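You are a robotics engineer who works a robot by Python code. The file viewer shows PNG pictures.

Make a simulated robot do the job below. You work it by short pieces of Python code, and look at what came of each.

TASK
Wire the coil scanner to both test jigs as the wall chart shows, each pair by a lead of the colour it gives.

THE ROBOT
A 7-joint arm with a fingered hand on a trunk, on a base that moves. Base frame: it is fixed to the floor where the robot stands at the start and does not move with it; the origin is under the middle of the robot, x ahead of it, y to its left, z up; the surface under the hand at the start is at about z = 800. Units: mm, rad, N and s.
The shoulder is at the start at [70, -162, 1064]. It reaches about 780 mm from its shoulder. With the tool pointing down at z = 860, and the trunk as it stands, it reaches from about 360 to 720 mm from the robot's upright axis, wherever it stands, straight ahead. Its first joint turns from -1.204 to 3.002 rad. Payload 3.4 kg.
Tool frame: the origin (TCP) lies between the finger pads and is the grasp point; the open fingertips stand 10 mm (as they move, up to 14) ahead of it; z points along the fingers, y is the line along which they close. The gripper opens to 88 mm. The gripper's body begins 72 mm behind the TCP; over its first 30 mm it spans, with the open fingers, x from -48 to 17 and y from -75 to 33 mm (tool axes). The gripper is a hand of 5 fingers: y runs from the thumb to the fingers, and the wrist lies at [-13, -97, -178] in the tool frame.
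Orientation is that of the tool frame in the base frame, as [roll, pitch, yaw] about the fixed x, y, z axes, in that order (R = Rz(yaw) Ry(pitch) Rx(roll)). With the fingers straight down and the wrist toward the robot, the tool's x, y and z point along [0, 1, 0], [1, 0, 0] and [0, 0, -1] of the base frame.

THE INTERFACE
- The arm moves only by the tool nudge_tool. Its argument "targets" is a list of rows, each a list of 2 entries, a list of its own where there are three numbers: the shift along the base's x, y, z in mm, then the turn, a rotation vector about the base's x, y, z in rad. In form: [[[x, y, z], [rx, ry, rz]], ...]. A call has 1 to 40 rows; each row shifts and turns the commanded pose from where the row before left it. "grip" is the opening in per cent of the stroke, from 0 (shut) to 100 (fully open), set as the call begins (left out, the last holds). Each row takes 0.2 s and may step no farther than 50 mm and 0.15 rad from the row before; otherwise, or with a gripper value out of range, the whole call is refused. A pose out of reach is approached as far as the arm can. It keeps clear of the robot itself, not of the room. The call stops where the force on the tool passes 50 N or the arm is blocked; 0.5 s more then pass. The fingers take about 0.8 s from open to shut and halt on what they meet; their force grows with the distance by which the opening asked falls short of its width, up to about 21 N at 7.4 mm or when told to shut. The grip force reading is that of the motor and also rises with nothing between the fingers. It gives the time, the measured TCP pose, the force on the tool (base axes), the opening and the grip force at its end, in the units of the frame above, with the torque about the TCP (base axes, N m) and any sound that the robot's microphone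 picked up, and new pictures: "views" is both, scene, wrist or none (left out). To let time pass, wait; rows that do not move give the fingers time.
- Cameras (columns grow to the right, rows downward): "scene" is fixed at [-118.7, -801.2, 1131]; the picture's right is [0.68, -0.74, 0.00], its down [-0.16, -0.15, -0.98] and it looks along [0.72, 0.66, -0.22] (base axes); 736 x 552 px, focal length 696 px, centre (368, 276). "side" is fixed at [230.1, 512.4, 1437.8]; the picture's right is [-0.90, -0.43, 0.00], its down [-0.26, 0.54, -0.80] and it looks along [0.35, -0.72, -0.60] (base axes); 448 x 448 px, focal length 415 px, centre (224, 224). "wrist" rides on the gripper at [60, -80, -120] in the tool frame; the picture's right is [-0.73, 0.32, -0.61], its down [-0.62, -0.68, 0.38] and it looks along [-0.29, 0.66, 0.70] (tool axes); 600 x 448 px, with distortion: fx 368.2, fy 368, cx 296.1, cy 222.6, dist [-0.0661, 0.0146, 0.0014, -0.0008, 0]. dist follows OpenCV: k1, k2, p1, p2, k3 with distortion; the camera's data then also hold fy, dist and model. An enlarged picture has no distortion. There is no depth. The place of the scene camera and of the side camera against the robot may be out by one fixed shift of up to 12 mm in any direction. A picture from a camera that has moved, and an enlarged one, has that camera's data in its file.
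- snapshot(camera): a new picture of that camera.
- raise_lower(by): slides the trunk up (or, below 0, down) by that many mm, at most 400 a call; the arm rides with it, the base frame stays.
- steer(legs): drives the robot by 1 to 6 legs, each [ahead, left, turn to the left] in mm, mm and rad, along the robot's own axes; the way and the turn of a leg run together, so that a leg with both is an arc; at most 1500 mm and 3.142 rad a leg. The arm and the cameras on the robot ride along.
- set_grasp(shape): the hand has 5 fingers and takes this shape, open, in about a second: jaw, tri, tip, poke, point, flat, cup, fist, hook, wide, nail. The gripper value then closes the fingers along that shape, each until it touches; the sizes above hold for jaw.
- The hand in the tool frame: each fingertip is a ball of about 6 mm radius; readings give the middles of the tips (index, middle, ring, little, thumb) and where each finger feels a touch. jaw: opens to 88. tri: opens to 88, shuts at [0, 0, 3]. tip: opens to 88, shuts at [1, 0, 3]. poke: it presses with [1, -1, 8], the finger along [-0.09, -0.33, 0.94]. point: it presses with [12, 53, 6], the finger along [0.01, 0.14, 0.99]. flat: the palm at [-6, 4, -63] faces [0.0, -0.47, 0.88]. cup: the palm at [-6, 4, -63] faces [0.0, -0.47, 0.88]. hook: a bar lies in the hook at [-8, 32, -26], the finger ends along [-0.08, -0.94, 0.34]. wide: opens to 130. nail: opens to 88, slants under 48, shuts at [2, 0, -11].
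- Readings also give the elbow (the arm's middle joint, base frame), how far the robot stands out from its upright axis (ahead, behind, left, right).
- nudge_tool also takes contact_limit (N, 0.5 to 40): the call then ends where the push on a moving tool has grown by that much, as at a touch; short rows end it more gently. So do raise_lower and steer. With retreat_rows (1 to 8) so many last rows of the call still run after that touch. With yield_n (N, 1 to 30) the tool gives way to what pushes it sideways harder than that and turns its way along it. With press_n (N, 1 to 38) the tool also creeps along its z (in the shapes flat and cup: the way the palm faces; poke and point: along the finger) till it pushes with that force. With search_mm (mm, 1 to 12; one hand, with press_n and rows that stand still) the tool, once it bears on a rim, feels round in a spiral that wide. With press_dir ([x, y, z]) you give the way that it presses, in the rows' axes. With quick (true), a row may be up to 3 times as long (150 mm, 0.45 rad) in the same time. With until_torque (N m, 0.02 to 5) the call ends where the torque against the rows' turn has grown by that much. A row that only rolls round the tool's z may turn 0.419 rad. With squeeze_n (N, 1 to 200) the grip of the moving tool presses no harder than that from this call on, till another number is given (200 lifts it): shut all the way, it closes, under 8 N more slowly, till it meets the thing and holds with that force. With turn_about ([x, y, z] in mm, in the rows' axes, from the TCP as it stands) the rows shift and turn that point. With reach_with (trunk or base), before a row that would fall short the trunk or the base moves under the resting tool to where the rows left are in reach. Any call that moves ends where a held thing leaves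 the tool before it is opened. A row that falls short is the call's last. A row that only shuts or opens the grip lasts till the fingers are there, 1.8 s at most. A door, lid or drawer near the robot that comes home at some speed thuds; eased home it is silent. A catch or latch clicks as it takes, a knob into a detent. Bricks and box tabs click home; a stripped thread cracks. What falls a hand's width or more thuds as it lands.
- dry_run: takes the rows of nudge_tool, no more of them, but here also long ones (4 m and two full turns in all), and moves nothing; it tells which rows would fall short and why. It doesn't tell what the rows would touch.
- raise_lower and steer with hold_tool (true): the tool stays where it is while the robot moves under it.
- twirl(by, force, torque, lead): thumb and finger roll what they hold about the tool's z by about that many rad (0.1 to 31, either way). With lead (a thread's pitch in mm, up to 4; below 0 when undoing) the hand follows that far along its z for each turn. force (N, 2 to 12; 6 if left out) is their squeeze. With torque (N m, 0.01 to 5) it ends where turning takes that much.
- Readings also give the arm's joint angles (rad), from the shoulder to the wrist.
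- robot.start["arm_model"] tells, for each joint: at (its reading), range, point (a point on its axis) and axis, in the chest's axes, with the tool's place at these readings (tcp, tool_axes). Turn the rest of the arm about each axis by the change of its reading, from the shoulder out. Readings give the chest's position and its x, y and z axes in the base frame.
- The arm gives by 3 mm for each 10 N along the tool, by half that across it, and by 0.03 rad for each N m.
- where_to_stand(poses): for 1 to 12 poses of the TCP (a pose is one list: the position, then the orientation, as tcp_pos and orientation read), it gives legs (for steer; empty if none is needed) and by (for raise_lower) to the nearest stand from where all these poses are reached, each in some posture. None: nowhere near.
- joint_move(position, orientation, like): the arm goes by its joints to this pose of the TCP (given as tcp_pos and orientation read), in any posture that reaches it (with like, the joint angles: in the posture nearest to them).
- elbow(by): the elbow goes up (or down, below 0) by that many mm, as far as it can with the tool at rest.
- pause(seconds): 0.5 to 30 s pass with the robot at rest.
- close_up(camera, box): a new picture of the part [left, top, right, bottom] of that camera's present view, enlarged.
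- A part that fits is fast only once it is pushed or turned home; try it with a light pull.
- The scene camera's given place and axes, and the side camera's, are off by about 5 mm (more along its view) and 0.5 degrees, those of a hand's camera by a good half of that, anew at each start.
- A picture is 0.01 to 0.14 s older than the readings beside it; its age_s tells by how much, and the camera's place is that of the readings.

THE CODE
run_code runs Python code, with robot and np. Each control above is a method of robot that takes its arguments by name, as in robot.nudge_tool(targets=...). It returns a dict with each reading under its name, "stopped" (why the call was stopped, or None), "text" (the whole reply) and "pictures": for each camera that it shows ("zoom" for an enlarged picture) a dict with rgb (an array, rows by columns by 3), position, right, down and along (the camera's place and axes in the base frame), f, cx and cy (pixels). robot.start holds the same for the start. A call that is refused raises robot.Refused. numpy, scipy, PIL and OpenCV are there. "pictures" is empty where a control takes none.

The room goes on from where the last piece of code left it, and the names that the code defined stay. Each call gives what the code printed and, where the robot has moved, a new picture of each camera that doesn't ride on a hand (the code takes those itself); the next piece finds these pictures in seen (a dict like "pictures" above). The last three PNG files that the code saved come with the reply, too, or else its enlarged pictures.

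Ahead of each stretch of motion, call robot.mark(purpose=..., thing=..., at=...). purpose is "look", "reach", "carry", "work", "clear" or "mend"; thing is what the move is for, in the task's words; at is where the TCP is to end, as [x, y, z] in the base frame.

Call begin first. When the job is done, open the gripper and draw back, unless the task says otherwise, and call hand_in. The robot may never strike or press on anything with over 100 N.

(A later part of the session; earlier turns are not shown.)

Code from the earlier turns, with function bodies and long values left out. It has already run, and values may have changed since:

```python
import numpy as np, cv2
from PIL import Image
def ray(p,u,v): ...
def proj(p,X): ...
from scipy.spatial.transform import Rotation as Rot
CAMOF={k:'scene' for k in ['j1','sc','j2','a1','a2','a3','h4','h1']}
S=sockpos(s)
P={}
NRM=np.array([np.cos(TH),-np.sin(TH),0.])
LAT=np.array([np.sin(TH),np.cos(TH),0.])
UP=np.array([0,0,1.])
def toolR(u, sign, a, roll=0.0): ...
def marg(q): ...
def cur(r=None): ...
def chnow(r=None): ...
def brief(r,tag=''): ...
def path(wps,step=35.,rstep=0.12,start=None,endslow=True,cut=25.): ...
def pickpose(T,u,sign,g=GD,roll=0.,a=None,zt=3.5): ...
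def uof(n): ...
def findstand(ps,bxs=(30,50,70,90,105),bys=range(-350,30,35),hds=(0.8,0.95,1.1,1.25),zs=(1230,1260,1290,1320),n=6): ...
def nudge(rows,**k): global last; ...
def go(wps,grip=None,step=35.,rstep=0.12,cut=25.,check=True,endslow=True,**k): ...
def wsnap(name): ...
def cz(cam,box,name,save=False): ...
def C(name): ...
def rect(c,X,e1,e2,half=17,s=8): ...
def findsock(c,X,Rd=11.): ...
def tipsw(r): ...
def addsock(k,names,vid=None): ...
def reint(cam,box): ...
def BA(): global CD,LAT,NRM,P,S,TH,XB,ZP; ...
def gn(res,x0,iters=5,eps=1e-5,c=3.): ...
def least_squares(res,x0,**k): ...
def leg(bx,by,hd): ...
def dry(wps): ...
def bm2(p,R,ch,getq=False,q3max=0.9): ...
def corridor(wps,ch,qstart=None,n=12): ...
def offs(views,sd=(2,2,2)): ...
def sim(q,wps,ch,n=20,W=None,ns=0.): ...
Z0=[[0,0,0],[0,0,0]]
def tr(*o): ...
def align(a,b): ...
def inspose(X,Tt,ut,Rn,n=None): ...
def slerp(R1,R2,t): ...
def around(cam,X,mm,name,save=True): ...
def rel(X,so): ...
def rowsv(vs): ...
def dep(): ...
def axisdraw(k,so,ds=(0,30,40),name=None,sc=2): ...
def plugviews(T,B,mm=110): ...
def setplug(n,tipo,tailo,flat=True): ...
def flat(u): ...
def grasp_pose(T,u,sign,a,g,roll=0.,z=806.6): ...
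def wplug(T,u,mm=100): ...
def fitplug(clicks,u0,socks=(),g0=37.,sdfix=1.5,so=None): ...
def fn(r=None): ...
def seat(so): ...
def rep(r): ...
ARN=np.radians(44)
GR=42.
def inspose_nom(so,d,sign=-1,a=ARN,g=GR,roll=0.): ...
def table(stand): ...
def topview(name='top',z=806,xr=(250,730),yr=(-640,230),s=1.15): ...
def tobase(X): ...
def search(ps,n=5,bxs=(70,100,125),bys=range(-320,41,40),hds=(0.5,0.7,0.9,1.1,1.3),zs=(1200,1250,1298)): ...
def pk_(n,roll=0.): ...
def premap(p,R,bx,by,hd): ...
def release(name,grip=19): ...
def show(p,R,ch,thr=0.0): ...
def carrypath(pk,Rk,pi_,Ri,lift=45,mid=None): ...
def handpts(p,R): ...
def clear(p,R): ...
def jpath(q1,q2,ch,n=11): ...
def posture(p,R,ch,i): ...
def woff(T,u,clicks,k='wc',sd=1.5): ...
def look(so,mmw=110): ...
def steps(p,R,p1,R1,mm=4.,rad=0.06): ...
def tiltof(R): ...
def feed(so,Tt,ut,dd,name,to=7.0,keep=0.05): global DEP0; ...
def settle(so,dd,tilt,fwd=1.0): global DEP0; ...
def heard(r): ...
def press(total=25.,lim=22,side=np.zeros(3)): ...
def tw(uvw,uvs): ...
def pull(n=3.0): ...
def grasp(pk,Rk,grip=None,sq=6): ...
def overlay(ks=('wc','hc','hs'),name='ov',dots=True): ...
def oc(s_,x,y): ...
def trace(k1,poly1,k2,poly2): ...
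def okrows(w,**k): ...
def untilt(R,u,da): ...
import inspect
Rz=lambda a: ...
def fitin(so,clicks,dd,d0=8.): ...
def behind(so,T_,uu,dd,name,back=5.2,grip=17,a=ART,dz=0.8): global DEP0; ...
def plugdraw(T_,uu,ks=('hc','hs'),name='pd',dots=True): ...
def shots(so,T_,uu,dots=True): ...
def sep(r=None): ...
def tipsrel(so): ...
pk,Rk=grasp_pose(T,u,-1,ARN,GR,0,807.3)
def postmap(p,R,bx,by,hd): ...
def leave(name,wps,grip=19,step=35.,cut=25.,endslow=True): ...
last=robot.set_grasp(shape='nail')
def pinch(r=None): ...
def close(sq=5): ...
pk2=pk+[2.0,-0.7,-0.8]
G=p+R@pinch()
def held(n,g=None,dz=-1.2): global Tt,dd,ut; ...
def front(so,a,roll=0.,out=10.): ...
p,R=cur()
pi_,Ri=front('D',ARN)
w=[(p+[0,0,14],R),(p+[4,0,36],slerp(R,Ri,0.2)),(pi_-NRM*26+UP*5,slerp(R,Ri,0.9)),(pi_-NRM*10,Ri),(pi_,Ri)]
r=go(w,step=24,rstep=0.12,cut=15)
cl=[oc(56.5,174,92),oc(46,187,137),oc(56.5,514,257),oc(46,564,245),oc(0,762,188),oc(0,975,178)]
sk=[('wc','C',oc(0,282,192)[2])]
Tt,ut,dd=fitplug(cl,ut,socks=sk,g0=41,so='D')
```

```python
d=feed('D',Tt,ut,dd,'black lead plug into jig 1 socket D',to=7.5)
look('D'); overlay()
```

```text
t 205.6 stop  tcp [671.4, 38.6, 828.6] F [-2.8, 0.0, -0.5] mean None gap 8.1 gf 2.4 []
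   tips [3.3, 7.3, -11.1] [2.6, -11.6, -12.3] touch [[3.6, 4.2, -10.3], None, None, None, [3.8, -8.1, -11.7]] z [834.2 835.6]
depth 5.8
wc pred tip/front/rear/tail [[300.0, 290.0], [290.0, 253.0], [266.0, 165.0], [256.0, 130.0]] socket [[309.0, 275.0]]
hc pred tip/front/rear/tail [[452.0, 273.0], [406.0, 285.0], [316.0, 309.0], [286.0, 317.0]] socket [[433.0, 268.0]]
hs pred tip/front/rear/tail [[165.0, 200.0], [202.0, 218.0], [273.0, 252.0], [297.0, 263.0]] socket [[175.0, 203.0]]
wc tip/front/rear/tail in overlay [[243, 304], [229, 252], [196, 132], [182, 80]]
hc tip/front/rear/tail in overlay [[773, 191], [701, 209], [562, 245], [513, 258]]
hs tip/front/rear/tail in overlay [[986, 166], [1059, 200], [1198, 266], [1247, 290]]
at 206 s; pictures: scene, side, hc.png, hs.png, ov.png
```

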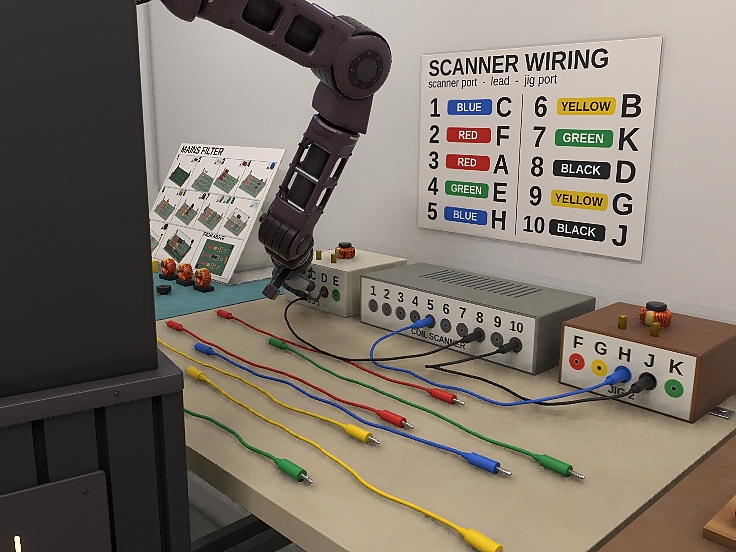

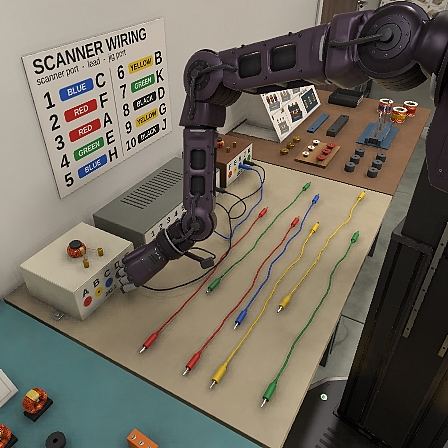

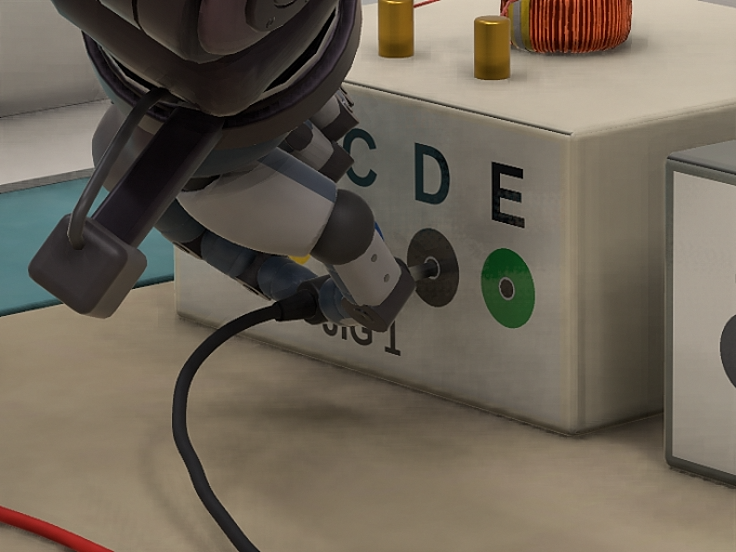

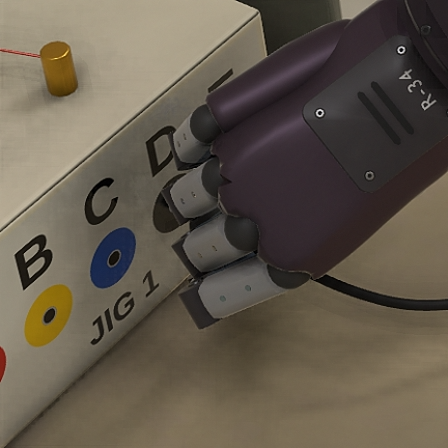

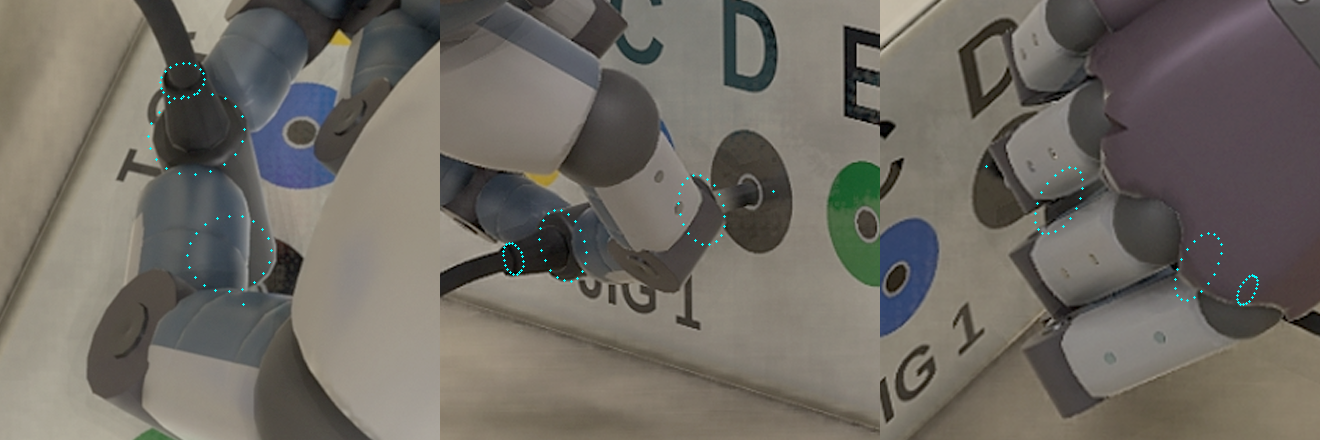

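```python
settle('D',dd,np.radians(49))
s_=press(side=-0.8*UP)
print(sep(),tipsrel('D'))
if s_: pull(2.5)
seat('D')
```

```text
pinch rel [-36.19   0.84  -2.4 ] tilt 44.1 -> 49.0
t 206.6 stop  tcp [673.6, 37.8, 833.6] F [-2.0, 0.8, 0.3] mean None gap 6.7 gf 6.1 []
   tips [3.2, 8.2, -10.1] [2.6, -11.6, -12.3] touch [[0.8, 3.7, -7.0], None, None, None, [4.0, -7.7, -10.5]] z [837.9 839.7]
depth 7.7 pinch rel [-34.24   0.18   1.77]
t 207.4 stop  tcp [673.6, 38.3, 833.7] F [-2.9, 2.3, 0.0] mean [-2.78, 1.12, -0.19] gap 5.4 gf 20.2 []
   tips [3.2, 8.2, -10.1] [2.6, -11.8, -11.9] touch [[-0.2, 5.0, -5.7], None, None, None, [1.2, -7.1, -6.3]] z [838.  839.5]
t 209.0 stop  tcp [683.8, 37.4, 833.2] F [-10.4, 0.8, 2.5] mean None gap 7.8 gf 19.8 ['heard: snap']
   tips [3.5, 7.5, -11.1] [5.6, -12.3, -11.5] touch [[0.4, 2.9, -5.9], None, None, None, [2.6, -7.6, -7.6]] z [837.9 836.5]
depth 18.0 force -10.4 SNAP
19.8 [-25.4   0.8   2.2]
t 211.3 stop  tcp [682.0, 37.1, 831.2] F [4.3, -0.6, -0.6] mean [1.54, 0.45, 1.3] gap 4.6 gf 20.4 []
   tips [2.3, 9.2, -9.1] [-0.5, -10.9, -11.6] touch [[0.7, 5.1, -6.6], None, None, None, [-0.8, -7.2, -7.2]] z [835.5 839.2]
pull 4.3 depth 16.2
at 211 s; pictures: scene, side, seat.png
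```

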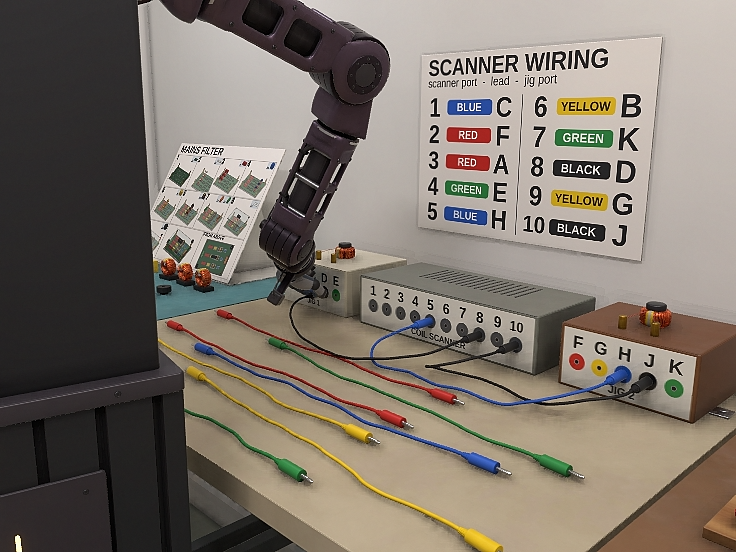

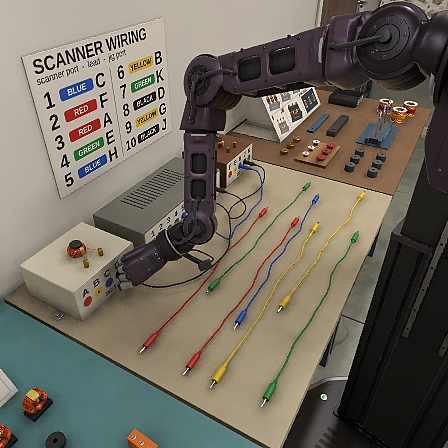

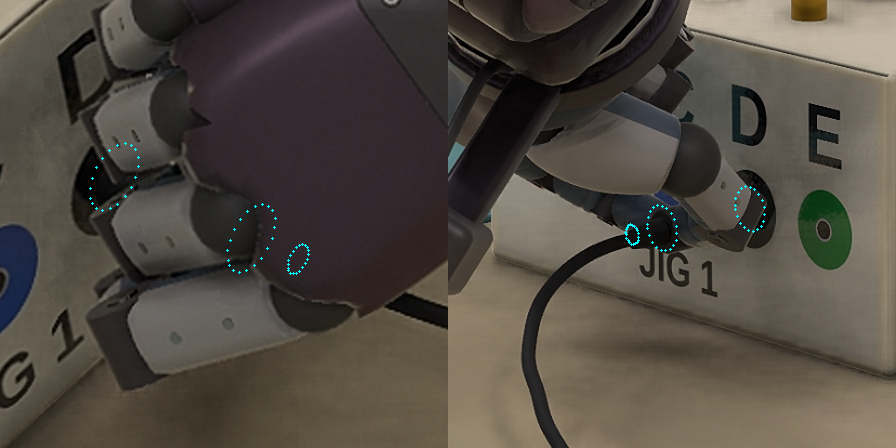

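```python
plugviews(*P['R1L'],mm=130)
```

```text
hc [[311.0, 258.0], [435.0, 302.0]]
hs [[166.0, 301.0], [286.0, 160.0]]
at 211 s; pictures: hc.png, hs.png
```

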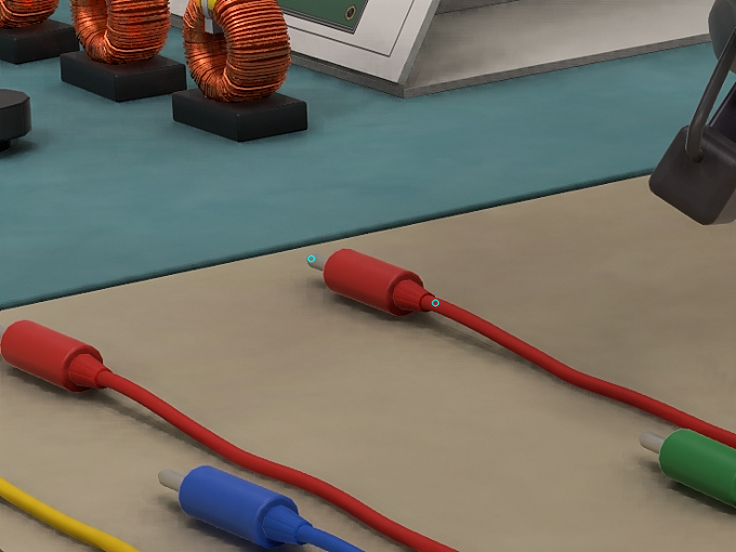

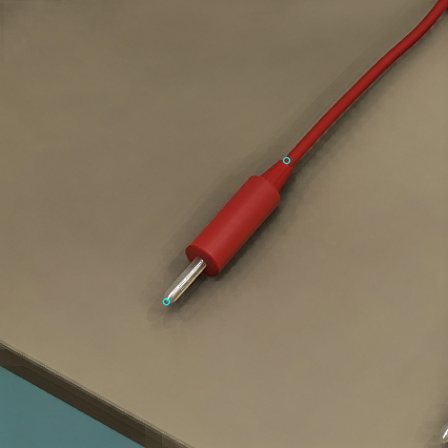

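```python
T,u=setplug('R1L',[('hc',(309,258)),('hs',(166,302))],[('hc',(431,302)),('hs',(285,163))]); u=flat(u)
pk,Rk=grasp_pose(T,u,-1,ARN,GR,0,807.3); print(pk,pk+Rk@[60,-80,-120])
p,R=cur()
w=[(p-NRM*8+UP*16,R),(p-NRM*50+UP*38+LAT*15,slerp(R,Rk,0.25)),(pk+[8,-12,48],slerp(R,untilt(Rk,u,0.05),0.92)),(pk+[0,0,16],Rk)]
qs=sim(last['joint angles'],w,chnow()); print(okrows(w),qs[-1].round(2),marg(qs).min().round(2),[round(clear(*x_)) for x_ in path(w)[1]])
w_=w+[(pk,Rk)]; print(okrows(w_))
```

```text
R1L [560.2 164.1 806.6] [0.1 0.1] [557.  107.6 806.5] [0.1 0.1] len 56.6
[557.649 131.438 800.633] [630.363   0.596 845.274]
True [ 0.74  1.14 -1.86  1.03 -2.9  -0.92  2.76] -0.03 [15, 28, 44, 55, 64, 68, 66, 63, 61, 59, 57, 55, 53, 50, 38, 25, 18]
True
at 211 s; pictures: scene, side
```

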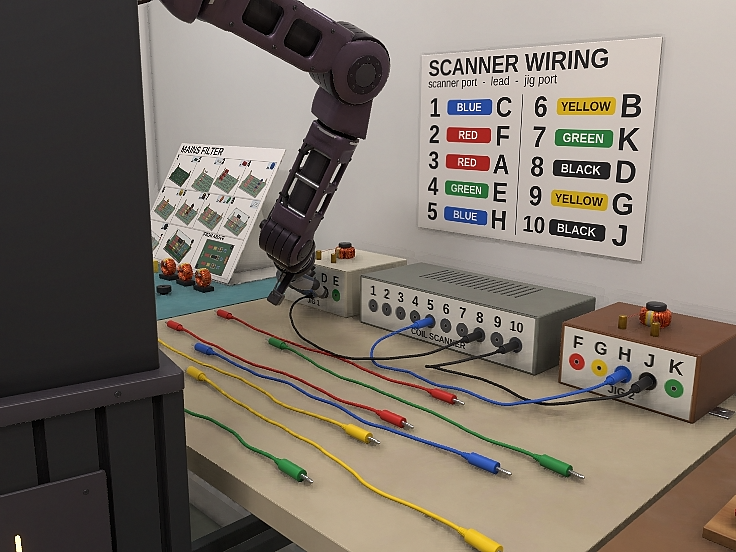

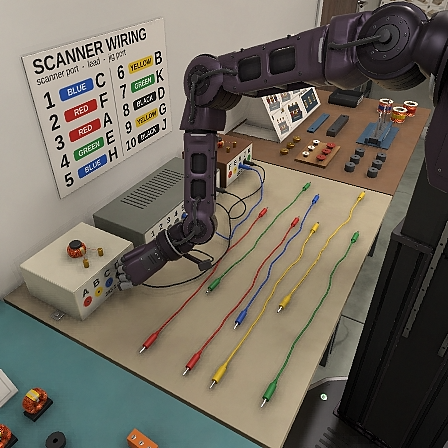

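```python
release('black lead plug in jig 1 socket D',grip=22)
robot.mark(purpose='reach',thing='red lead, left plug',at=pk.round(1).tolist())
r=go(w); rep(r)
seat('D'); wplug(T,u)
```

```text
t 212.7 stop  tcp [681.1, 37.3, 831.6] F [-0.3, 0.3, 1.3] mean [0.8, 0.14, 0.09] gap 20.8 gf 0.1 []
   tips [2.1, 15.9, -11.2] [0.3, -17.2, -11.6] touch None z [837.5 838.9]
go 17 rows; err [-0.4 -1.  -0.9] [ 0.002  0.005 -0.009]  t 217.1 stop None tcp [557.2, 130.4, 815.7] F [-0.3, -0.8, 0.0] gap 20.1 gf 0.0
t 217.1 stop  tcp [557.2, 130.4, 815.7] F [-0.3, -0.8, 0.0] mean None gap 20.1 gf 0.0 []
   tips [2.1, 15.9, -11.2] [0.3, -17.2, -11.6] touch None z [822.4 823.7]
[[325.0, 305.0], [313.0, 260.0], [286.0, 155.0], [275.0, 113.0]]
at 217 s; pictures: scene, side, seat.png, wc.png
```

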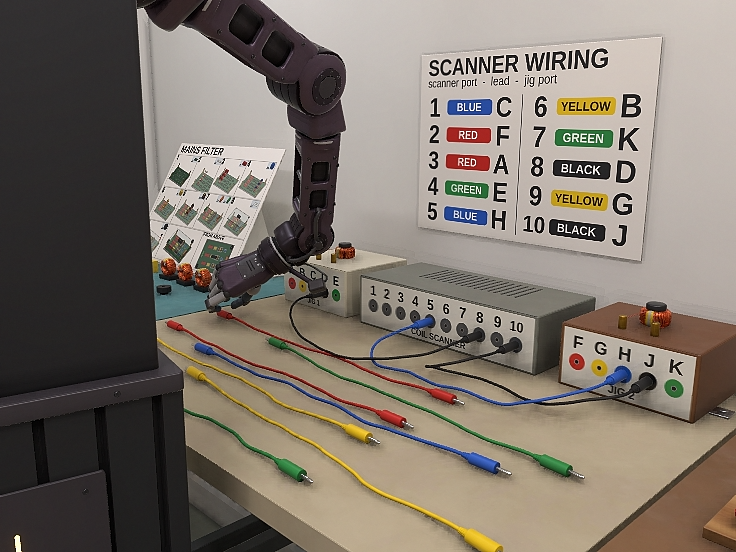

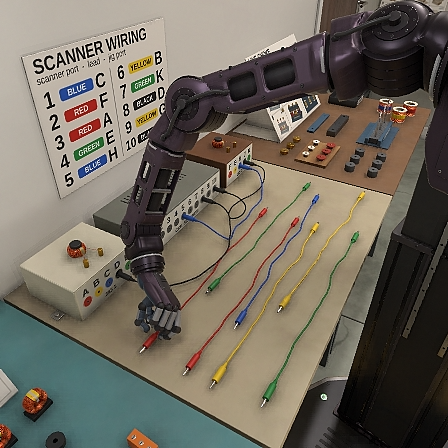

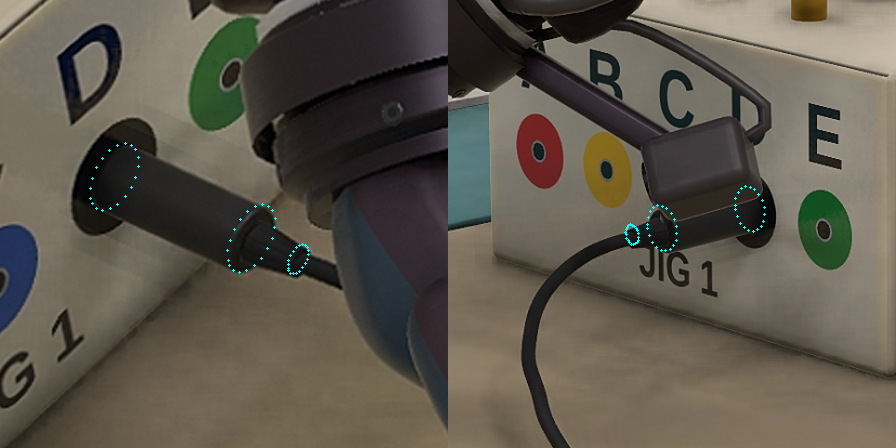

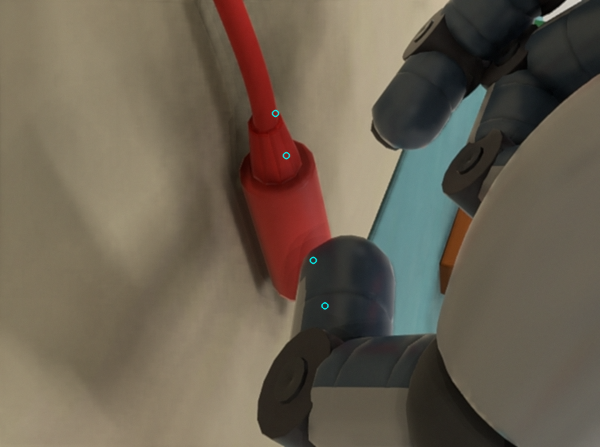

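```python
ok=grasp(pk+[0.8,-0.3,-0.8],Rk,sq=6)
if ok:
    u=held('R1L'); dd=np.array([0.2,2.0,1.3]); p,R=cur(); pi_,Ri=front('A',ARN)
    w=[(p+[0,0,14],R),(p+[6,0,40],slerp(R,Ri,0.15)),(pi_-NRM*34+UP*8,slerp(R,Ri,0.85)),(pi_-NRM*10,Ri),(pi_,Ri)]
    print(okrows(w),[round(clear(*x_)) for x_ in w])
    robot.mark(purpose='carry',thing='red lead plug to jig 1 socket A',at=pi_.round(1).tolist())
    r=go(w,step=24,rstep=0.12,cut=15); rep(r)
    look('A'); overlay()
```

```text
go 4 rows; err [0.5 0.5 0.6] [ 0.002 -0.006  0.004]  t 218.2 stop None tcp [558.9, 131.6, 802.9] F [-0.1, -0.1, 0.0] gap 20.1 gf 0.1
t 219.1 stop  tcp [559.2, 133.4, 799.3] F [-0.1, 0.4, 4.3] mean [0.58, 0.58, 2.58] gap 20.6 gf 0.1 []
   tips [2.1, 15.9, -11.2] [0.3, -17.2, -11.6] touch [[5.0, 13.1, -5.0], None, None, None, [6.0, -13.6, -5.3]] z [805.8 807.5]
t 220.3 stop  tcp [559.0, 133.5, 799.5] F [0.1, 0.0, 3.0] mean [-0.98, 0.03, 3.55] gap 10.8 gf 5.8 []
   tips [3.4, 10.0, -11.6] [1.9, -11.9, -11.7] touch [[4.0, 4.9, -7.5], None, None, None, [4.0, -8.0, -9.8]] z [805.4 806.6]
grasp ok True sep 21.9
g 40.2 [-25.9  -0.9  17.3] [-0.718 -0.003  0.696]
True [15, 41, 39, 31, 30]
go 17 rows; err [-0.  -1.7  0.7] [-0.002  0.003  0.004]  t 224.3 stop None tcp [662.8, 125.5, 830.0] F [-0.3, 0.1, 0.3] gap 8.5 gf 2.8
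t 224.3 stop  tcp [662.8, 125.5, 830.0] F [-0.3, 0.1, 0.3] mean None gap 8.5 gf 2.8 []
   tips [2.8, 8.4, -11.2] [1.9, -11.9, -11.7] touch [[3.0, 4.1, -9.2], None, None, None, [3.5, -7.2, -11.7]] z [836.1 837.1]
wc pred tip/front/rear/tail [[295.0, 269.0], [288.0, 224.0], [274.0, 118.0], [268.0, 76.0]] socket [[307.0, 280.0]]
hc pred tip/front/rear/tail [[413.0, 279.0], [367.0, 288.0], [277.0, 305.0], [247.0, 311.0]] socket [[434.0, 268.0]]
hs pred tip/front/rear/tail [[208.0, 209.0], [243.0, 227.0], [313.0, 261.0], [336.0, 273.0]] socket [[178.0, 204.0]]
wc tip/front/rear/tail in overlay [[232, 306], [225, 253], [208, 130], [201, 78]]
hc tip/front/rear/tail in overlay [[774, 198], [701, 212], [562, 239], [512, 249]]
hs tip/front/rear/tail in overlay [[987, 164], [1059, 200], [1197, 268], [1246, 292]]
at 224 s; pictures: scene, side, hc.png, hs.png, ov.png
```

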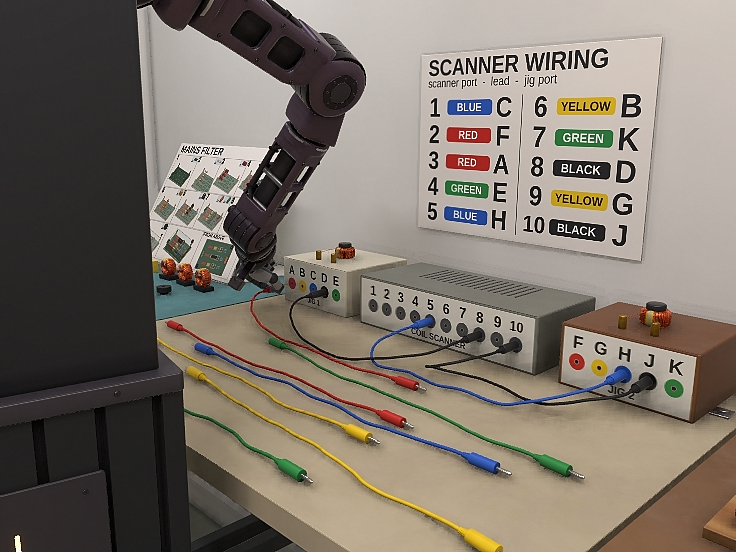

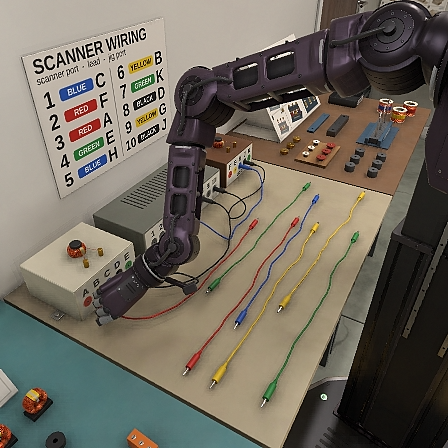

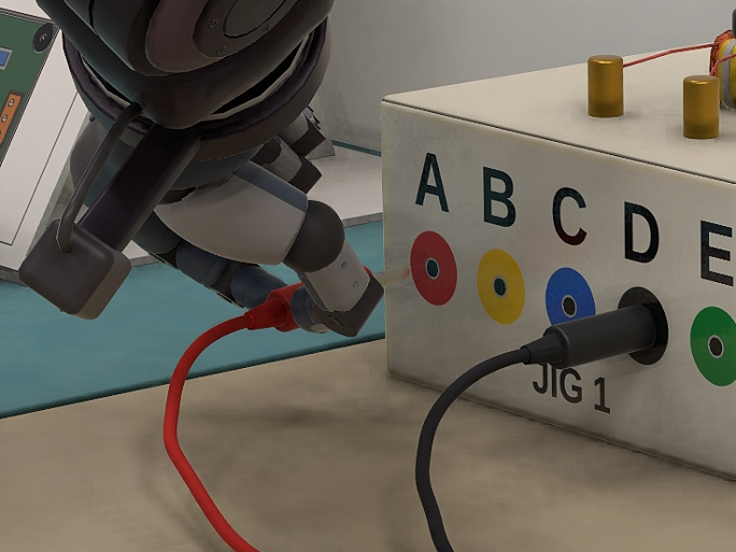

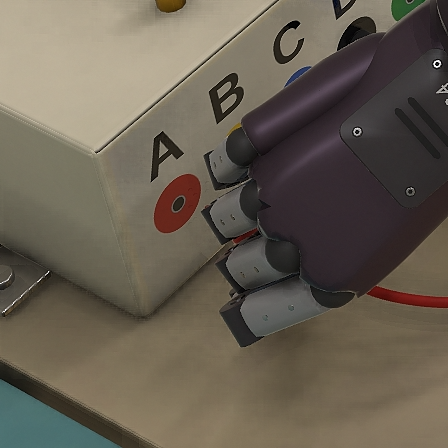

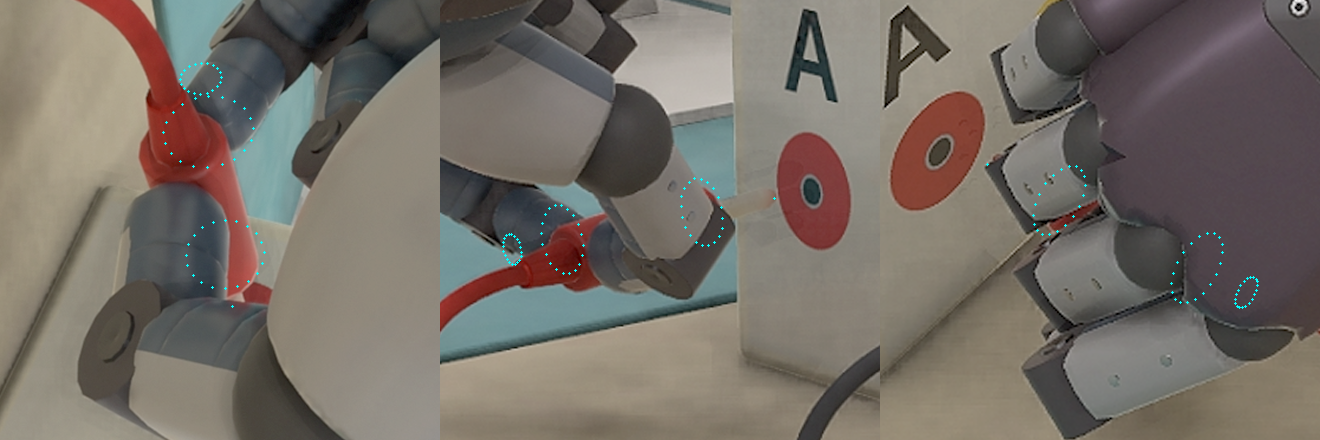

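```python
p,R=cur(); around('wrist',S['A']-25*NRM,170,'w2'); CAMOF['w2']='wrist'
print({n:proj(C('w2'),S[n]-dd).round(0).tolist() for n in 'ABCD'})
im=C('hc')['rgb'][215:360,220:470]; Image.fromarray(im).resize((1000,580),Image.BICUBIC).save('z.png')
```

```text
{'A': [[298.0, 272.0]], 'B': [[267.0, 363.0]], 'C': [[227.0, 481.0]], 'D': [[173.0, 639.0]]}
at 224 s; pictures: w2.png, z.png
```

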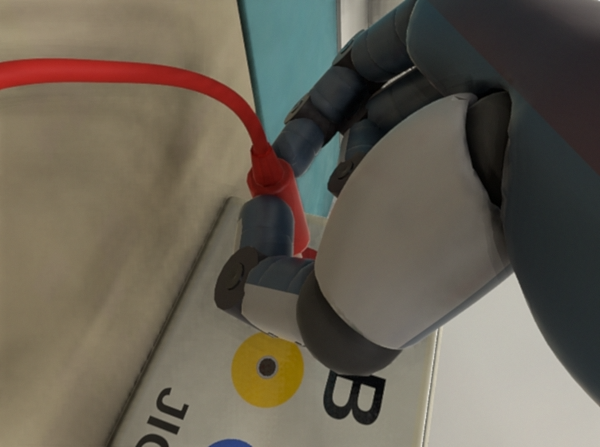

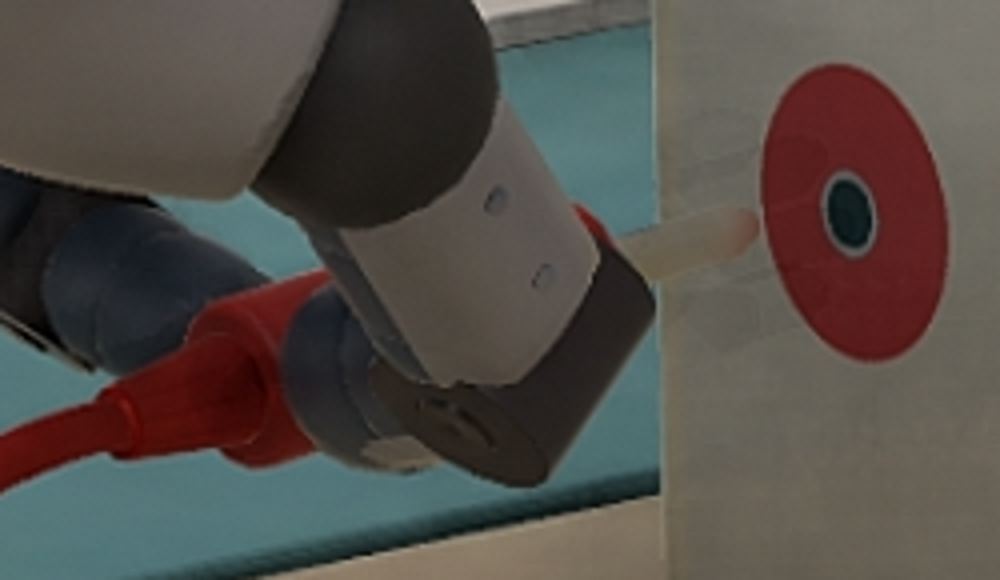

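```python
def fitplug(clicks,u0,socks=(),g0=41.,sdfix=1.5,so=None,d0=None):
    """clicks: (view,s,uv); s='e' is a point on the body's outline"""
    p,R=cur(); G=pinch(); d0=dd.copy() if d0 is None else np.array(d0,float)
    u0=np.array(u0,float);u0/=np.linalg.norm(u0); e1=np.cross(u0,[0,1,0]);e1/=np.linalg.norm(e1);e2=np.cross(u0,e1)
    Cc={k:C(k) for k in {c[0] for c in list(clicks)+list(socks)}}
    def un(v): uu=u0+v[3]*e1+v[4]*e2; return v[:3],uu/np.linalg.norm(uu)
    def res(v):
        Tq,uu=un(v); r=[]
        for k,s_,uv in clicks:
            o_=(0 if CAMOF[k]=='wrist' else v[5:8])
            if isinstance(s_,str):
                c0,dr=ray(Cc[k],*uv); nn=np.cross(dr,R@uu); nn/=np.linalg.norm(nn); r+=[(abs((p+R@Tq+o_-c0)@nn)-6.)/0.3,0]
            else: r+=list((proj(Cc[k],p+R@(Tq-s_*uu)+o_)[0]-uv)/1.5)
        for k,n,uv in socks: r+=list((proj(Cc[k],S[n]-v[5:8])[0]-uv)/1.5)
        d=G-Tq; r+=list((d-uu*(d@uu))/1.5); r+=list((v[5:8]-d0)/sdfix); r+=list(v[3:5]/0.15)
        return np.array(r)
    o=gn(res,np.r_[G+g0*u0,0,0,d0],8,1e-4); Tq,uu=un(o.x); dq=o.x[5:8]
    cov=np.linalg.inv(o.jac.T@o.jac); J=np.c_[R,np.zeros((3,2)),np.eye(3)]; A_=np.stack([NRM,LAT,UP]); sd=np.sqrt(np.diag(A_@J@cov@J.T@A_.T))
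    d=G-Tq; print('tip',Tq.round(1),'axis',uu.round(3),'g',round((Tq-G)@uu,1),'pinch off axis',(R@(d-uu*(d@uu))).round(1),'off',dq.round(1),'res',o.fun[:2*(len(clicks)+len(socks))].round(1))
    if so: print('tip rel. hole (in, left, up)',rel(p+R@Tq+dq,so),'sd',sd.round(2),'axis left/up',round((R@uu)@LAT,3),round((R@uu)[2],3),'sd',np.sqrt(np.diag(cov))[3:5].round(3))
    return Tq,uu,dq
cl=[oc(56.5,168,100),oc(46,182,150),oc('e',254,262),('hc',0,np.array([410,270.5])),('hc',56.5,np.array([248.7,320.7])),('hc',46,np.array([280,311.]))]
Tt,ut,dd=fitplug(cl,ut,socks=[('w2','B',np.array([267,367.]))],so='A'); overlay()
```

```text
tip [-27.3  -2.5  17.8] axis [-0.766  0.025  0.642] g 41.2 pinch off axis [-0.1  2.   2.5] off [-1.3  2.6  1.3] res [-0.5 -0.2  0.1  0.1 -1.   0.   0.4  0.8  0.2 -0.6 -0.2 -0.2  0.   0.1]
tip rel. hole (in, left, up) [-10.07  -2.6    1.07] sd [0.88 1.22 0.51] axis left/up 0.033 0.069 sd [0.009 0.014]
wc tip/front/rear/tail in overlay [[246, 306], [230, 253], [194, 131], [178, 79]]
hc tip/front/rear/tail in overlay [[774, 186], [701, 208], [562, 249], [512, 264]]
hs tip/front/rear/tail in overlay [[986, 162], [1059, 199], [1198, 270], [1247, 295]]
at 224 s; pictures: ov.png
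```

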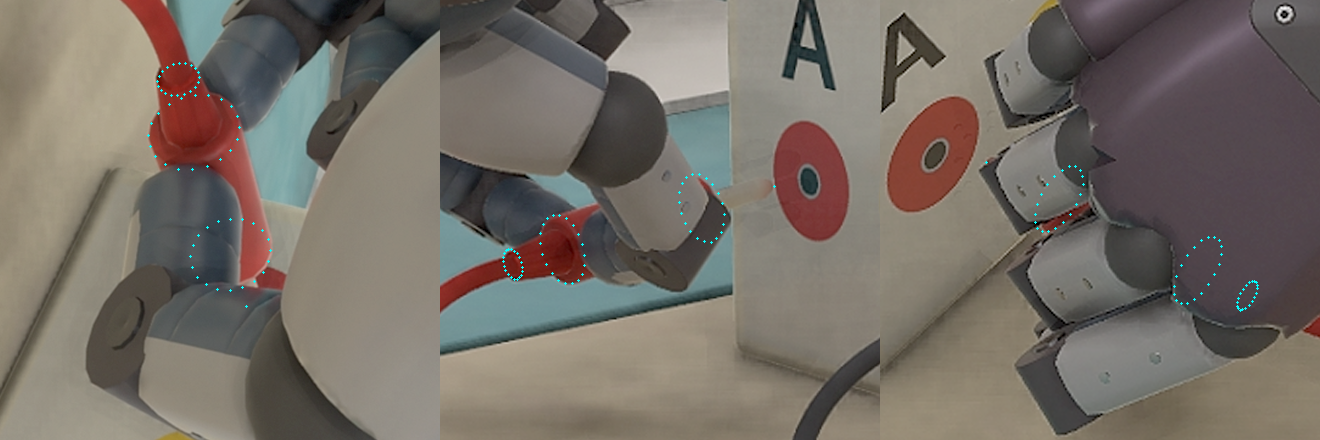

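```python
src=inspect.getsource(fitplug).replace("r+=list((d-uu*(d@uu))/1.5)","r+=list((d-uu*(d@uu))/np.array([1.5,0.45,1.5]))")
exec(src)
Tt,ut,dd=fitplug(cl,ut,socks=[('w2','B',np.array([267,367.]))],so='A',d0=[0.2,2,1.3]); overlay()
FITSRC=src
```

```text
tip [-28.5  -0.8  20. ] axis [-0.768  0.023  0.64 ] g 43.5 pinch off axis [-0.2  0.3  3.5] off [-2.6  2.4  1.6] res [-0.3 -0.   0.2 -0.3 -0.9  0.   0.4  0.7  0.2 -0.4 -0.1 -0.1 -0.2  0.3]
tip rel. hole (in, left, up) [-8.97 -1.2   0.7 ] sd [0.59 0.89 0.46] axis left/up 0.031 0.072 sd [0.009 0.014]
wc tip/front/rear/tail in overlay [[246, 307], [230, 253], [193, 131], [178, 79]]
hc tip/front/rear/tail in overlay [[774, 186], [701, 208], [562, 249], [512, 264]]
hs tip/front/rear/tail in overlay [[986, 161], [1059, 199], [1198, 270], [1247, 296]]
at 224 s; pictures: ov.png
```

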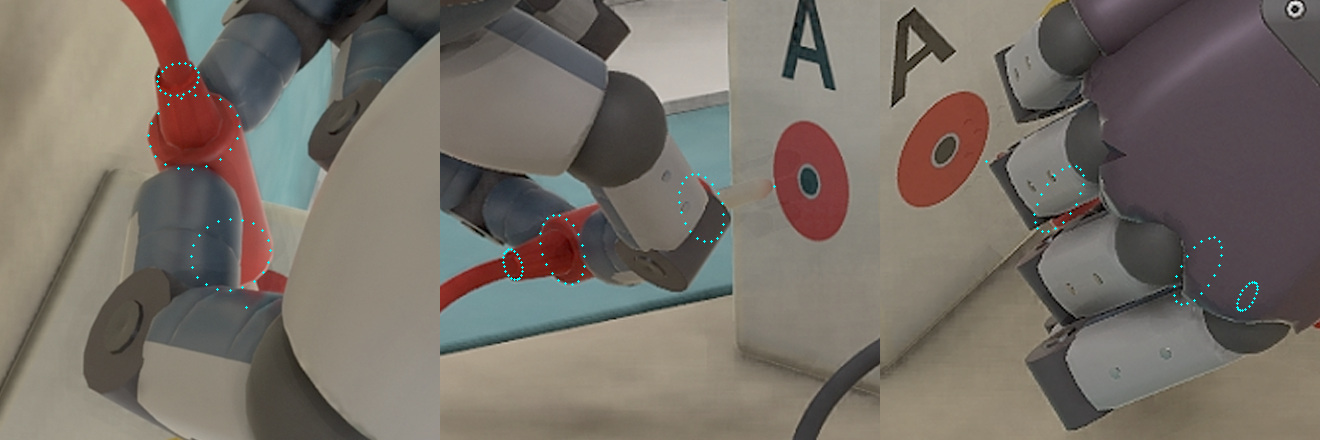

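```python
T2,u2=P['K2L'][0],uof('K2L'); _,Rg=grasp_pose(T2,u2,-1,ARN,GR,0,807.3); pg=np.array([585.1,49.0,801.4])
Gg=pg+Rg@(np.mean([[2.7,9.5,-10.5],[1.7,-11.9,-12.5]],0)+[0.3,0.2,0.9])
around('scene',Gg,110,'k1',False); around('side',S['D']-22*NRM,150,'k2',False); CAMOF['k1']='scene';CAMOF['k2']='side'
RD=inspose(S['D'],np.array([-27.3,-1.2,18.2]),np.array([-0.719,-0.004,0.695]),toolR(NRM,-1,ARN))[1]; RD=Rot.from_rotvec([0.003,0,0]).as_matrix()@RD
pD=np.array([653.8,36.8,830.0])+[0.2,2.0,1.3]
RIV=[]
for uv1,uv2 in (((438,0),(377,119)),((476,81),(429,180))):
    c1,d1=ray(C('k1'),*uv1); c2,d2=ray(C('k2'),*uv2)
    c1=Rg.T@(c1-pg-[-1,1,0]);d1=Rg.T@d1;c2=RD.T@(c2-pD);d2=RD.T@d2
    t=np.linalg.lstsq(np.c_[d1,-d2],c2-c1,rcond=None)[0]; RIV.append(c2+t[1]*d2); print(RIV[-1].round(1),np.linalg.norm(c1+t[0]*d1-RIV[-1]).round(1))
p,R=cur(); print(proj(C('hs'),[p+R@v+dd for v in RIV]).round(1),proj(C('hs'),[p+R@v+[0.2,2,1.3] for v in RIV]).round(1),'seen (357,131) (410,191)')
```

```text
[-22.    0.4 -96.5] 0.1
[  2.4   1.2 -97.8] 0.1
[[359.  135.9]
 [412.  196.3]] [[352.6 132.7]
 [405.5 193.1]] seen (357,131) (410,191)
at 224 s; pictures: 730_zoom.png, 732_zoom.png
```

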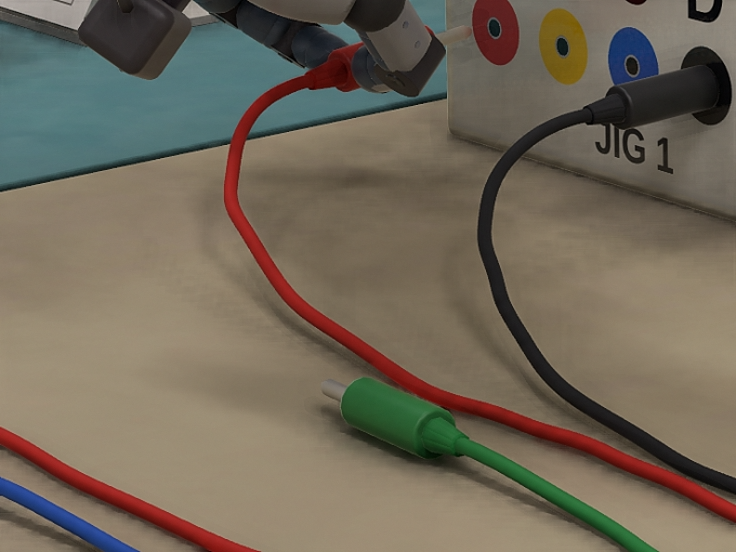

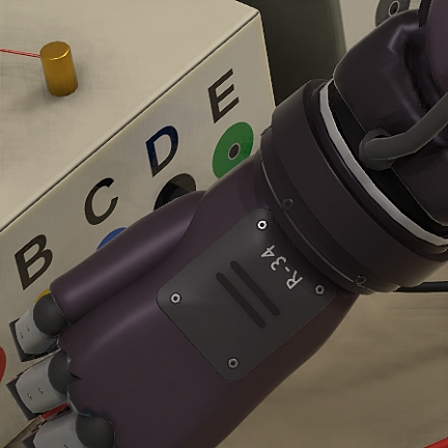

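```python
src=FITSRC.replace("            if isinstance(s_,str):","            if s_ in ('r0','r1'): r+=list((proj(Cc[k],p+R@RIV[int(s_[1])]+o_)[0]-uv)/2.0)\n            elif isinstance(s_,str):")
exec(src); FITSRC=src
cl2=cl+[('hs','r0',np.array([357,131.])),('hs','r1',np.array([410,191.]))]
Tt,ut,dd=fitplug(cl2,ut,socks=[('w2','B',np.array([267,367.]))],so='A',d0=[0.2,2,1.3]); overlay()
```

```text
tip [-28.   -0.7  19.7] axis [-0.765  0.031  0.643] g 43.0 pinch off axis [-0.2  0.5  3.4] off [-2.1  2.3  1.8] res [-0.5 -0.3 -0.  -0.7 -0.8  0.   0.4  0.7  0.8 -0.9  0.3 -0.5  0.4  1.9  0.4  2.1 -0.6 -0.4]
tip rel. hole (in, left, up) [-8.99 -1.18  0.72] sd [0.52 0.8  0.43] axis left/up 0.039 0.067 sd [0.009 0.013]
wc tip/front/rear/tail in overlay [[246, 306], [230, 253], [193, 131], [178, 79]]
hc tip/front/rear/tail in overlay [[773, 186], [701, 208], [562, 249], [513, 264]]
hs tip/front/rear/tail in overlay [[986, 163], [1059, 199], [1198, 269], [1247, 294]]
at 224 s; pictures: ov.png
```

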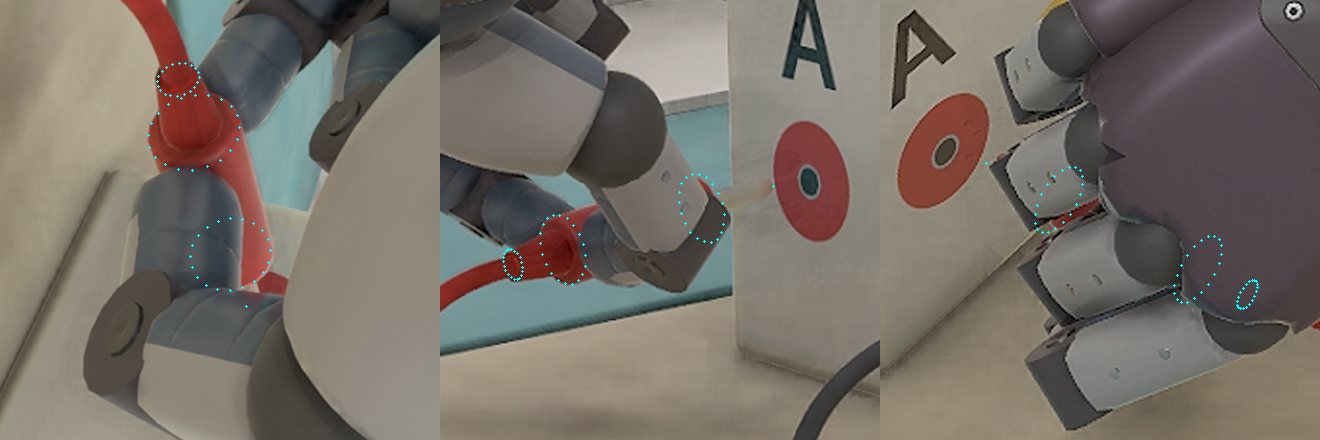

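```python
dd=dd-0.35*LAT
d=feed('A',Tt,ut,dd,'red lead plug into jig 1 socket A',to=7.5)
look('A'); overlay()
```

```text
t 225.8 stop  tcp [678.4, 128.3, 830.7] F [-1.4, 0.8, 0.2] mean None gap 8.3 gf 3.4 []
   tips [2.8, 8.4, -11.2] [1.9, -11.9, -11.7] touch [[2.0, 4.4, -8.5], None, None, None, [3.1, -7.4, -11.0]] z [837.1 838. ]
depth 6.4
wc pred tip/front/rear/tail [[311.0, 304.0], [299.0, 264.0], [271.0, 171.0], [260.0, 134.0]] socket [[313.0, 280.0]]
hc pred tip/front/rear/tail [[460.0, 268.0], [415.0, 279.0], [327.0, 302.0], [297.0, 309.0]] socket [[434.0, 268.0]]
hs pred tip/front/rear/tail [[162.0, 194.0], [197.0, 214.0], [265.0, 251.0], [288.0, 263.0]] socket [[178.0, 204.0]]
wc tip/front/rear/tail in overlay [[246, 307], [230, 253], [193, 131], [177, 79]]
hc tip/front/rear/tail in overlay [[774, 191], [701, 210], [562, 245], [512, 257]]
hs tip/front/rear/tail in overlay [[987, 158], [1059, 198], [1197, 273], [1246, 300]]
at 226 s; pictures: scene, side, hc.png, hs.png, ov.png
```

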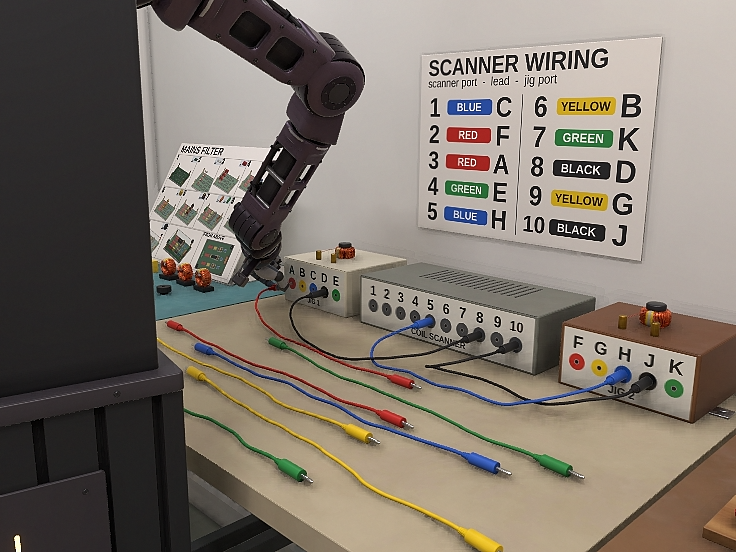

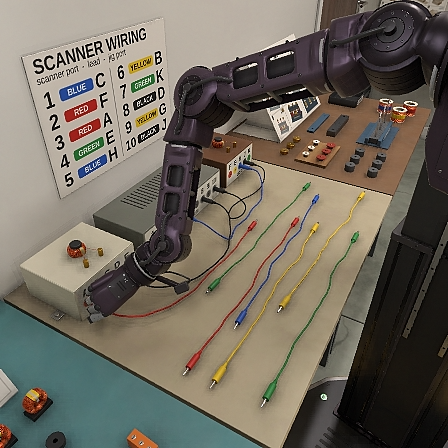

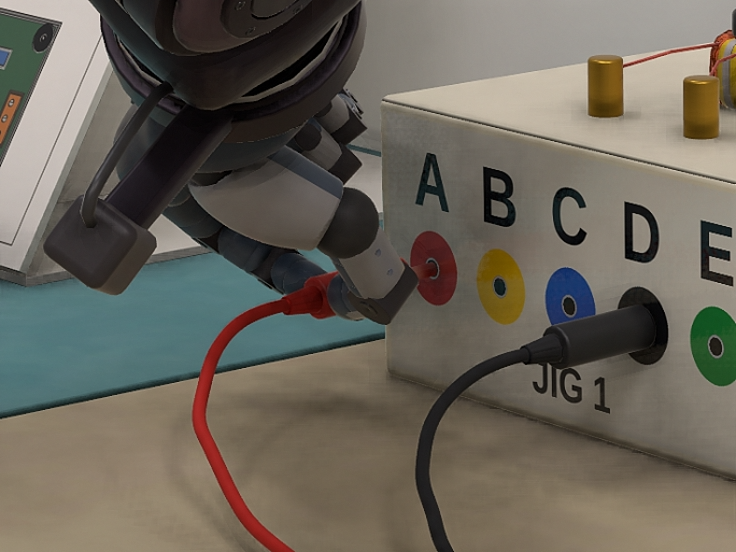

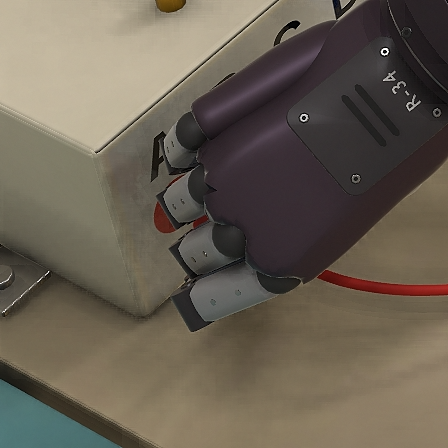

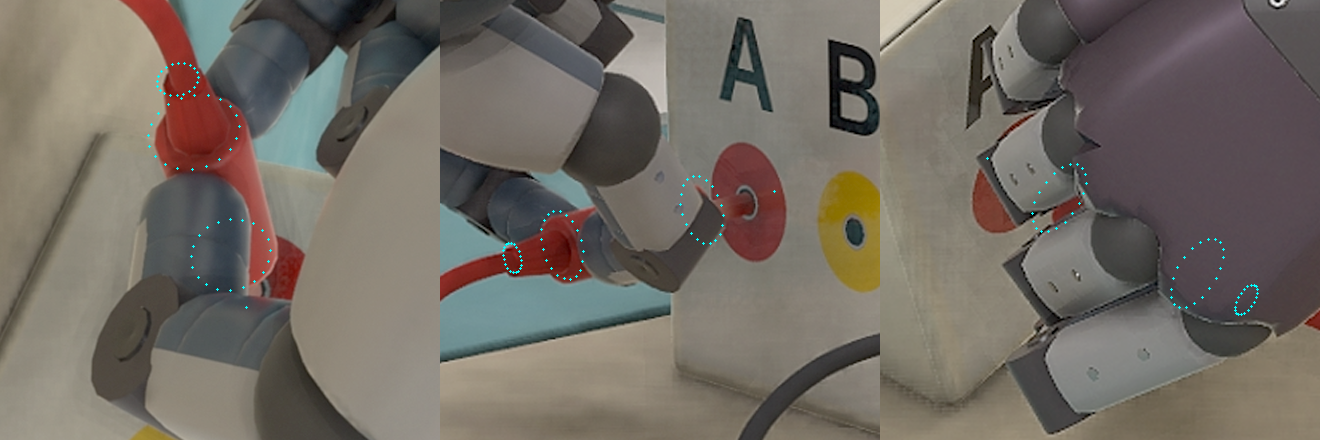

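```python
def home(so,tilt=49):
    settle(so,dd,np.radians(tilt))
    s_=press(side=-0.8*UP); print(sep(),tipsrel(so))
    if s_: pull(2.5)
    return s_
s_=home('A')
seat('A'); topview()
```

```text
pinch rel [-36.49   1.    -1.3 ] tilt 42.7 -> 49.0
t 226.8 stop  tcp [680.0, 124.6, 831.9] F [-0.8, 1.2, -0.1] mean None gap 9.0 gf 3.1 []
   tips [2.8, 8.8, -10.8] [1.9, -11.9, -11.7] touch [[0.9, 4.1, -8.1], None, None, None, [4.7, -8.0, -12.0]] z [836.9 838. ]
depth 8.0 pinch rel [-34.88  -2.6   -1.14]
t 227.7 stop  tcp [679.7, 125.1, 831.9] F [-1.7, 0.4, -1.4] mean [-1.58, 0.64, -0.25] gap 7.0 gf 13.9 []
   tips [2.5, 8.3, -9.9] [0.7, -11.7, -12.0] touch [[0.4, 4.7, -7.1], None, None, None, [1.7, -6.0, -9.6]] z [836.6 839.1]
t 229.2 stop  tcp [691.5, 126.9, 831.6] F [-9.6, 2.9, 1.8] mean None gap 7.3 gf 20.4 ['heard: snap']
   tips [4.1, 8.3, -10.9] [3.2, -11.1, -12.0] touch [[1.0, 5.3, -6.8], None, None, None, [1.3, -6.3, -8.3]] z [835.7 837. ]
depth 19.3 force -9.8 SNAP
19.4 [-25.4   1.1   1.8]
t 230.9 stop  tcp [690.1, 125.9, 831.7] F [3.3, 2.3, 0.4] mean [1.91, 2.48, 0.95] gap 5.4 gf 19.7 []
   tips [3.1, 7.8, -10.5] [2.0, -10.6, -11.9] touch [[-0.2, 5.1, -5.8], None, None, None, [1.6, -6.8, -8.3]] z [836.3 837.9]
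pull 3.1 depth 18.0
at 231 s; pictures: scene, side, seat.png, top.png
```

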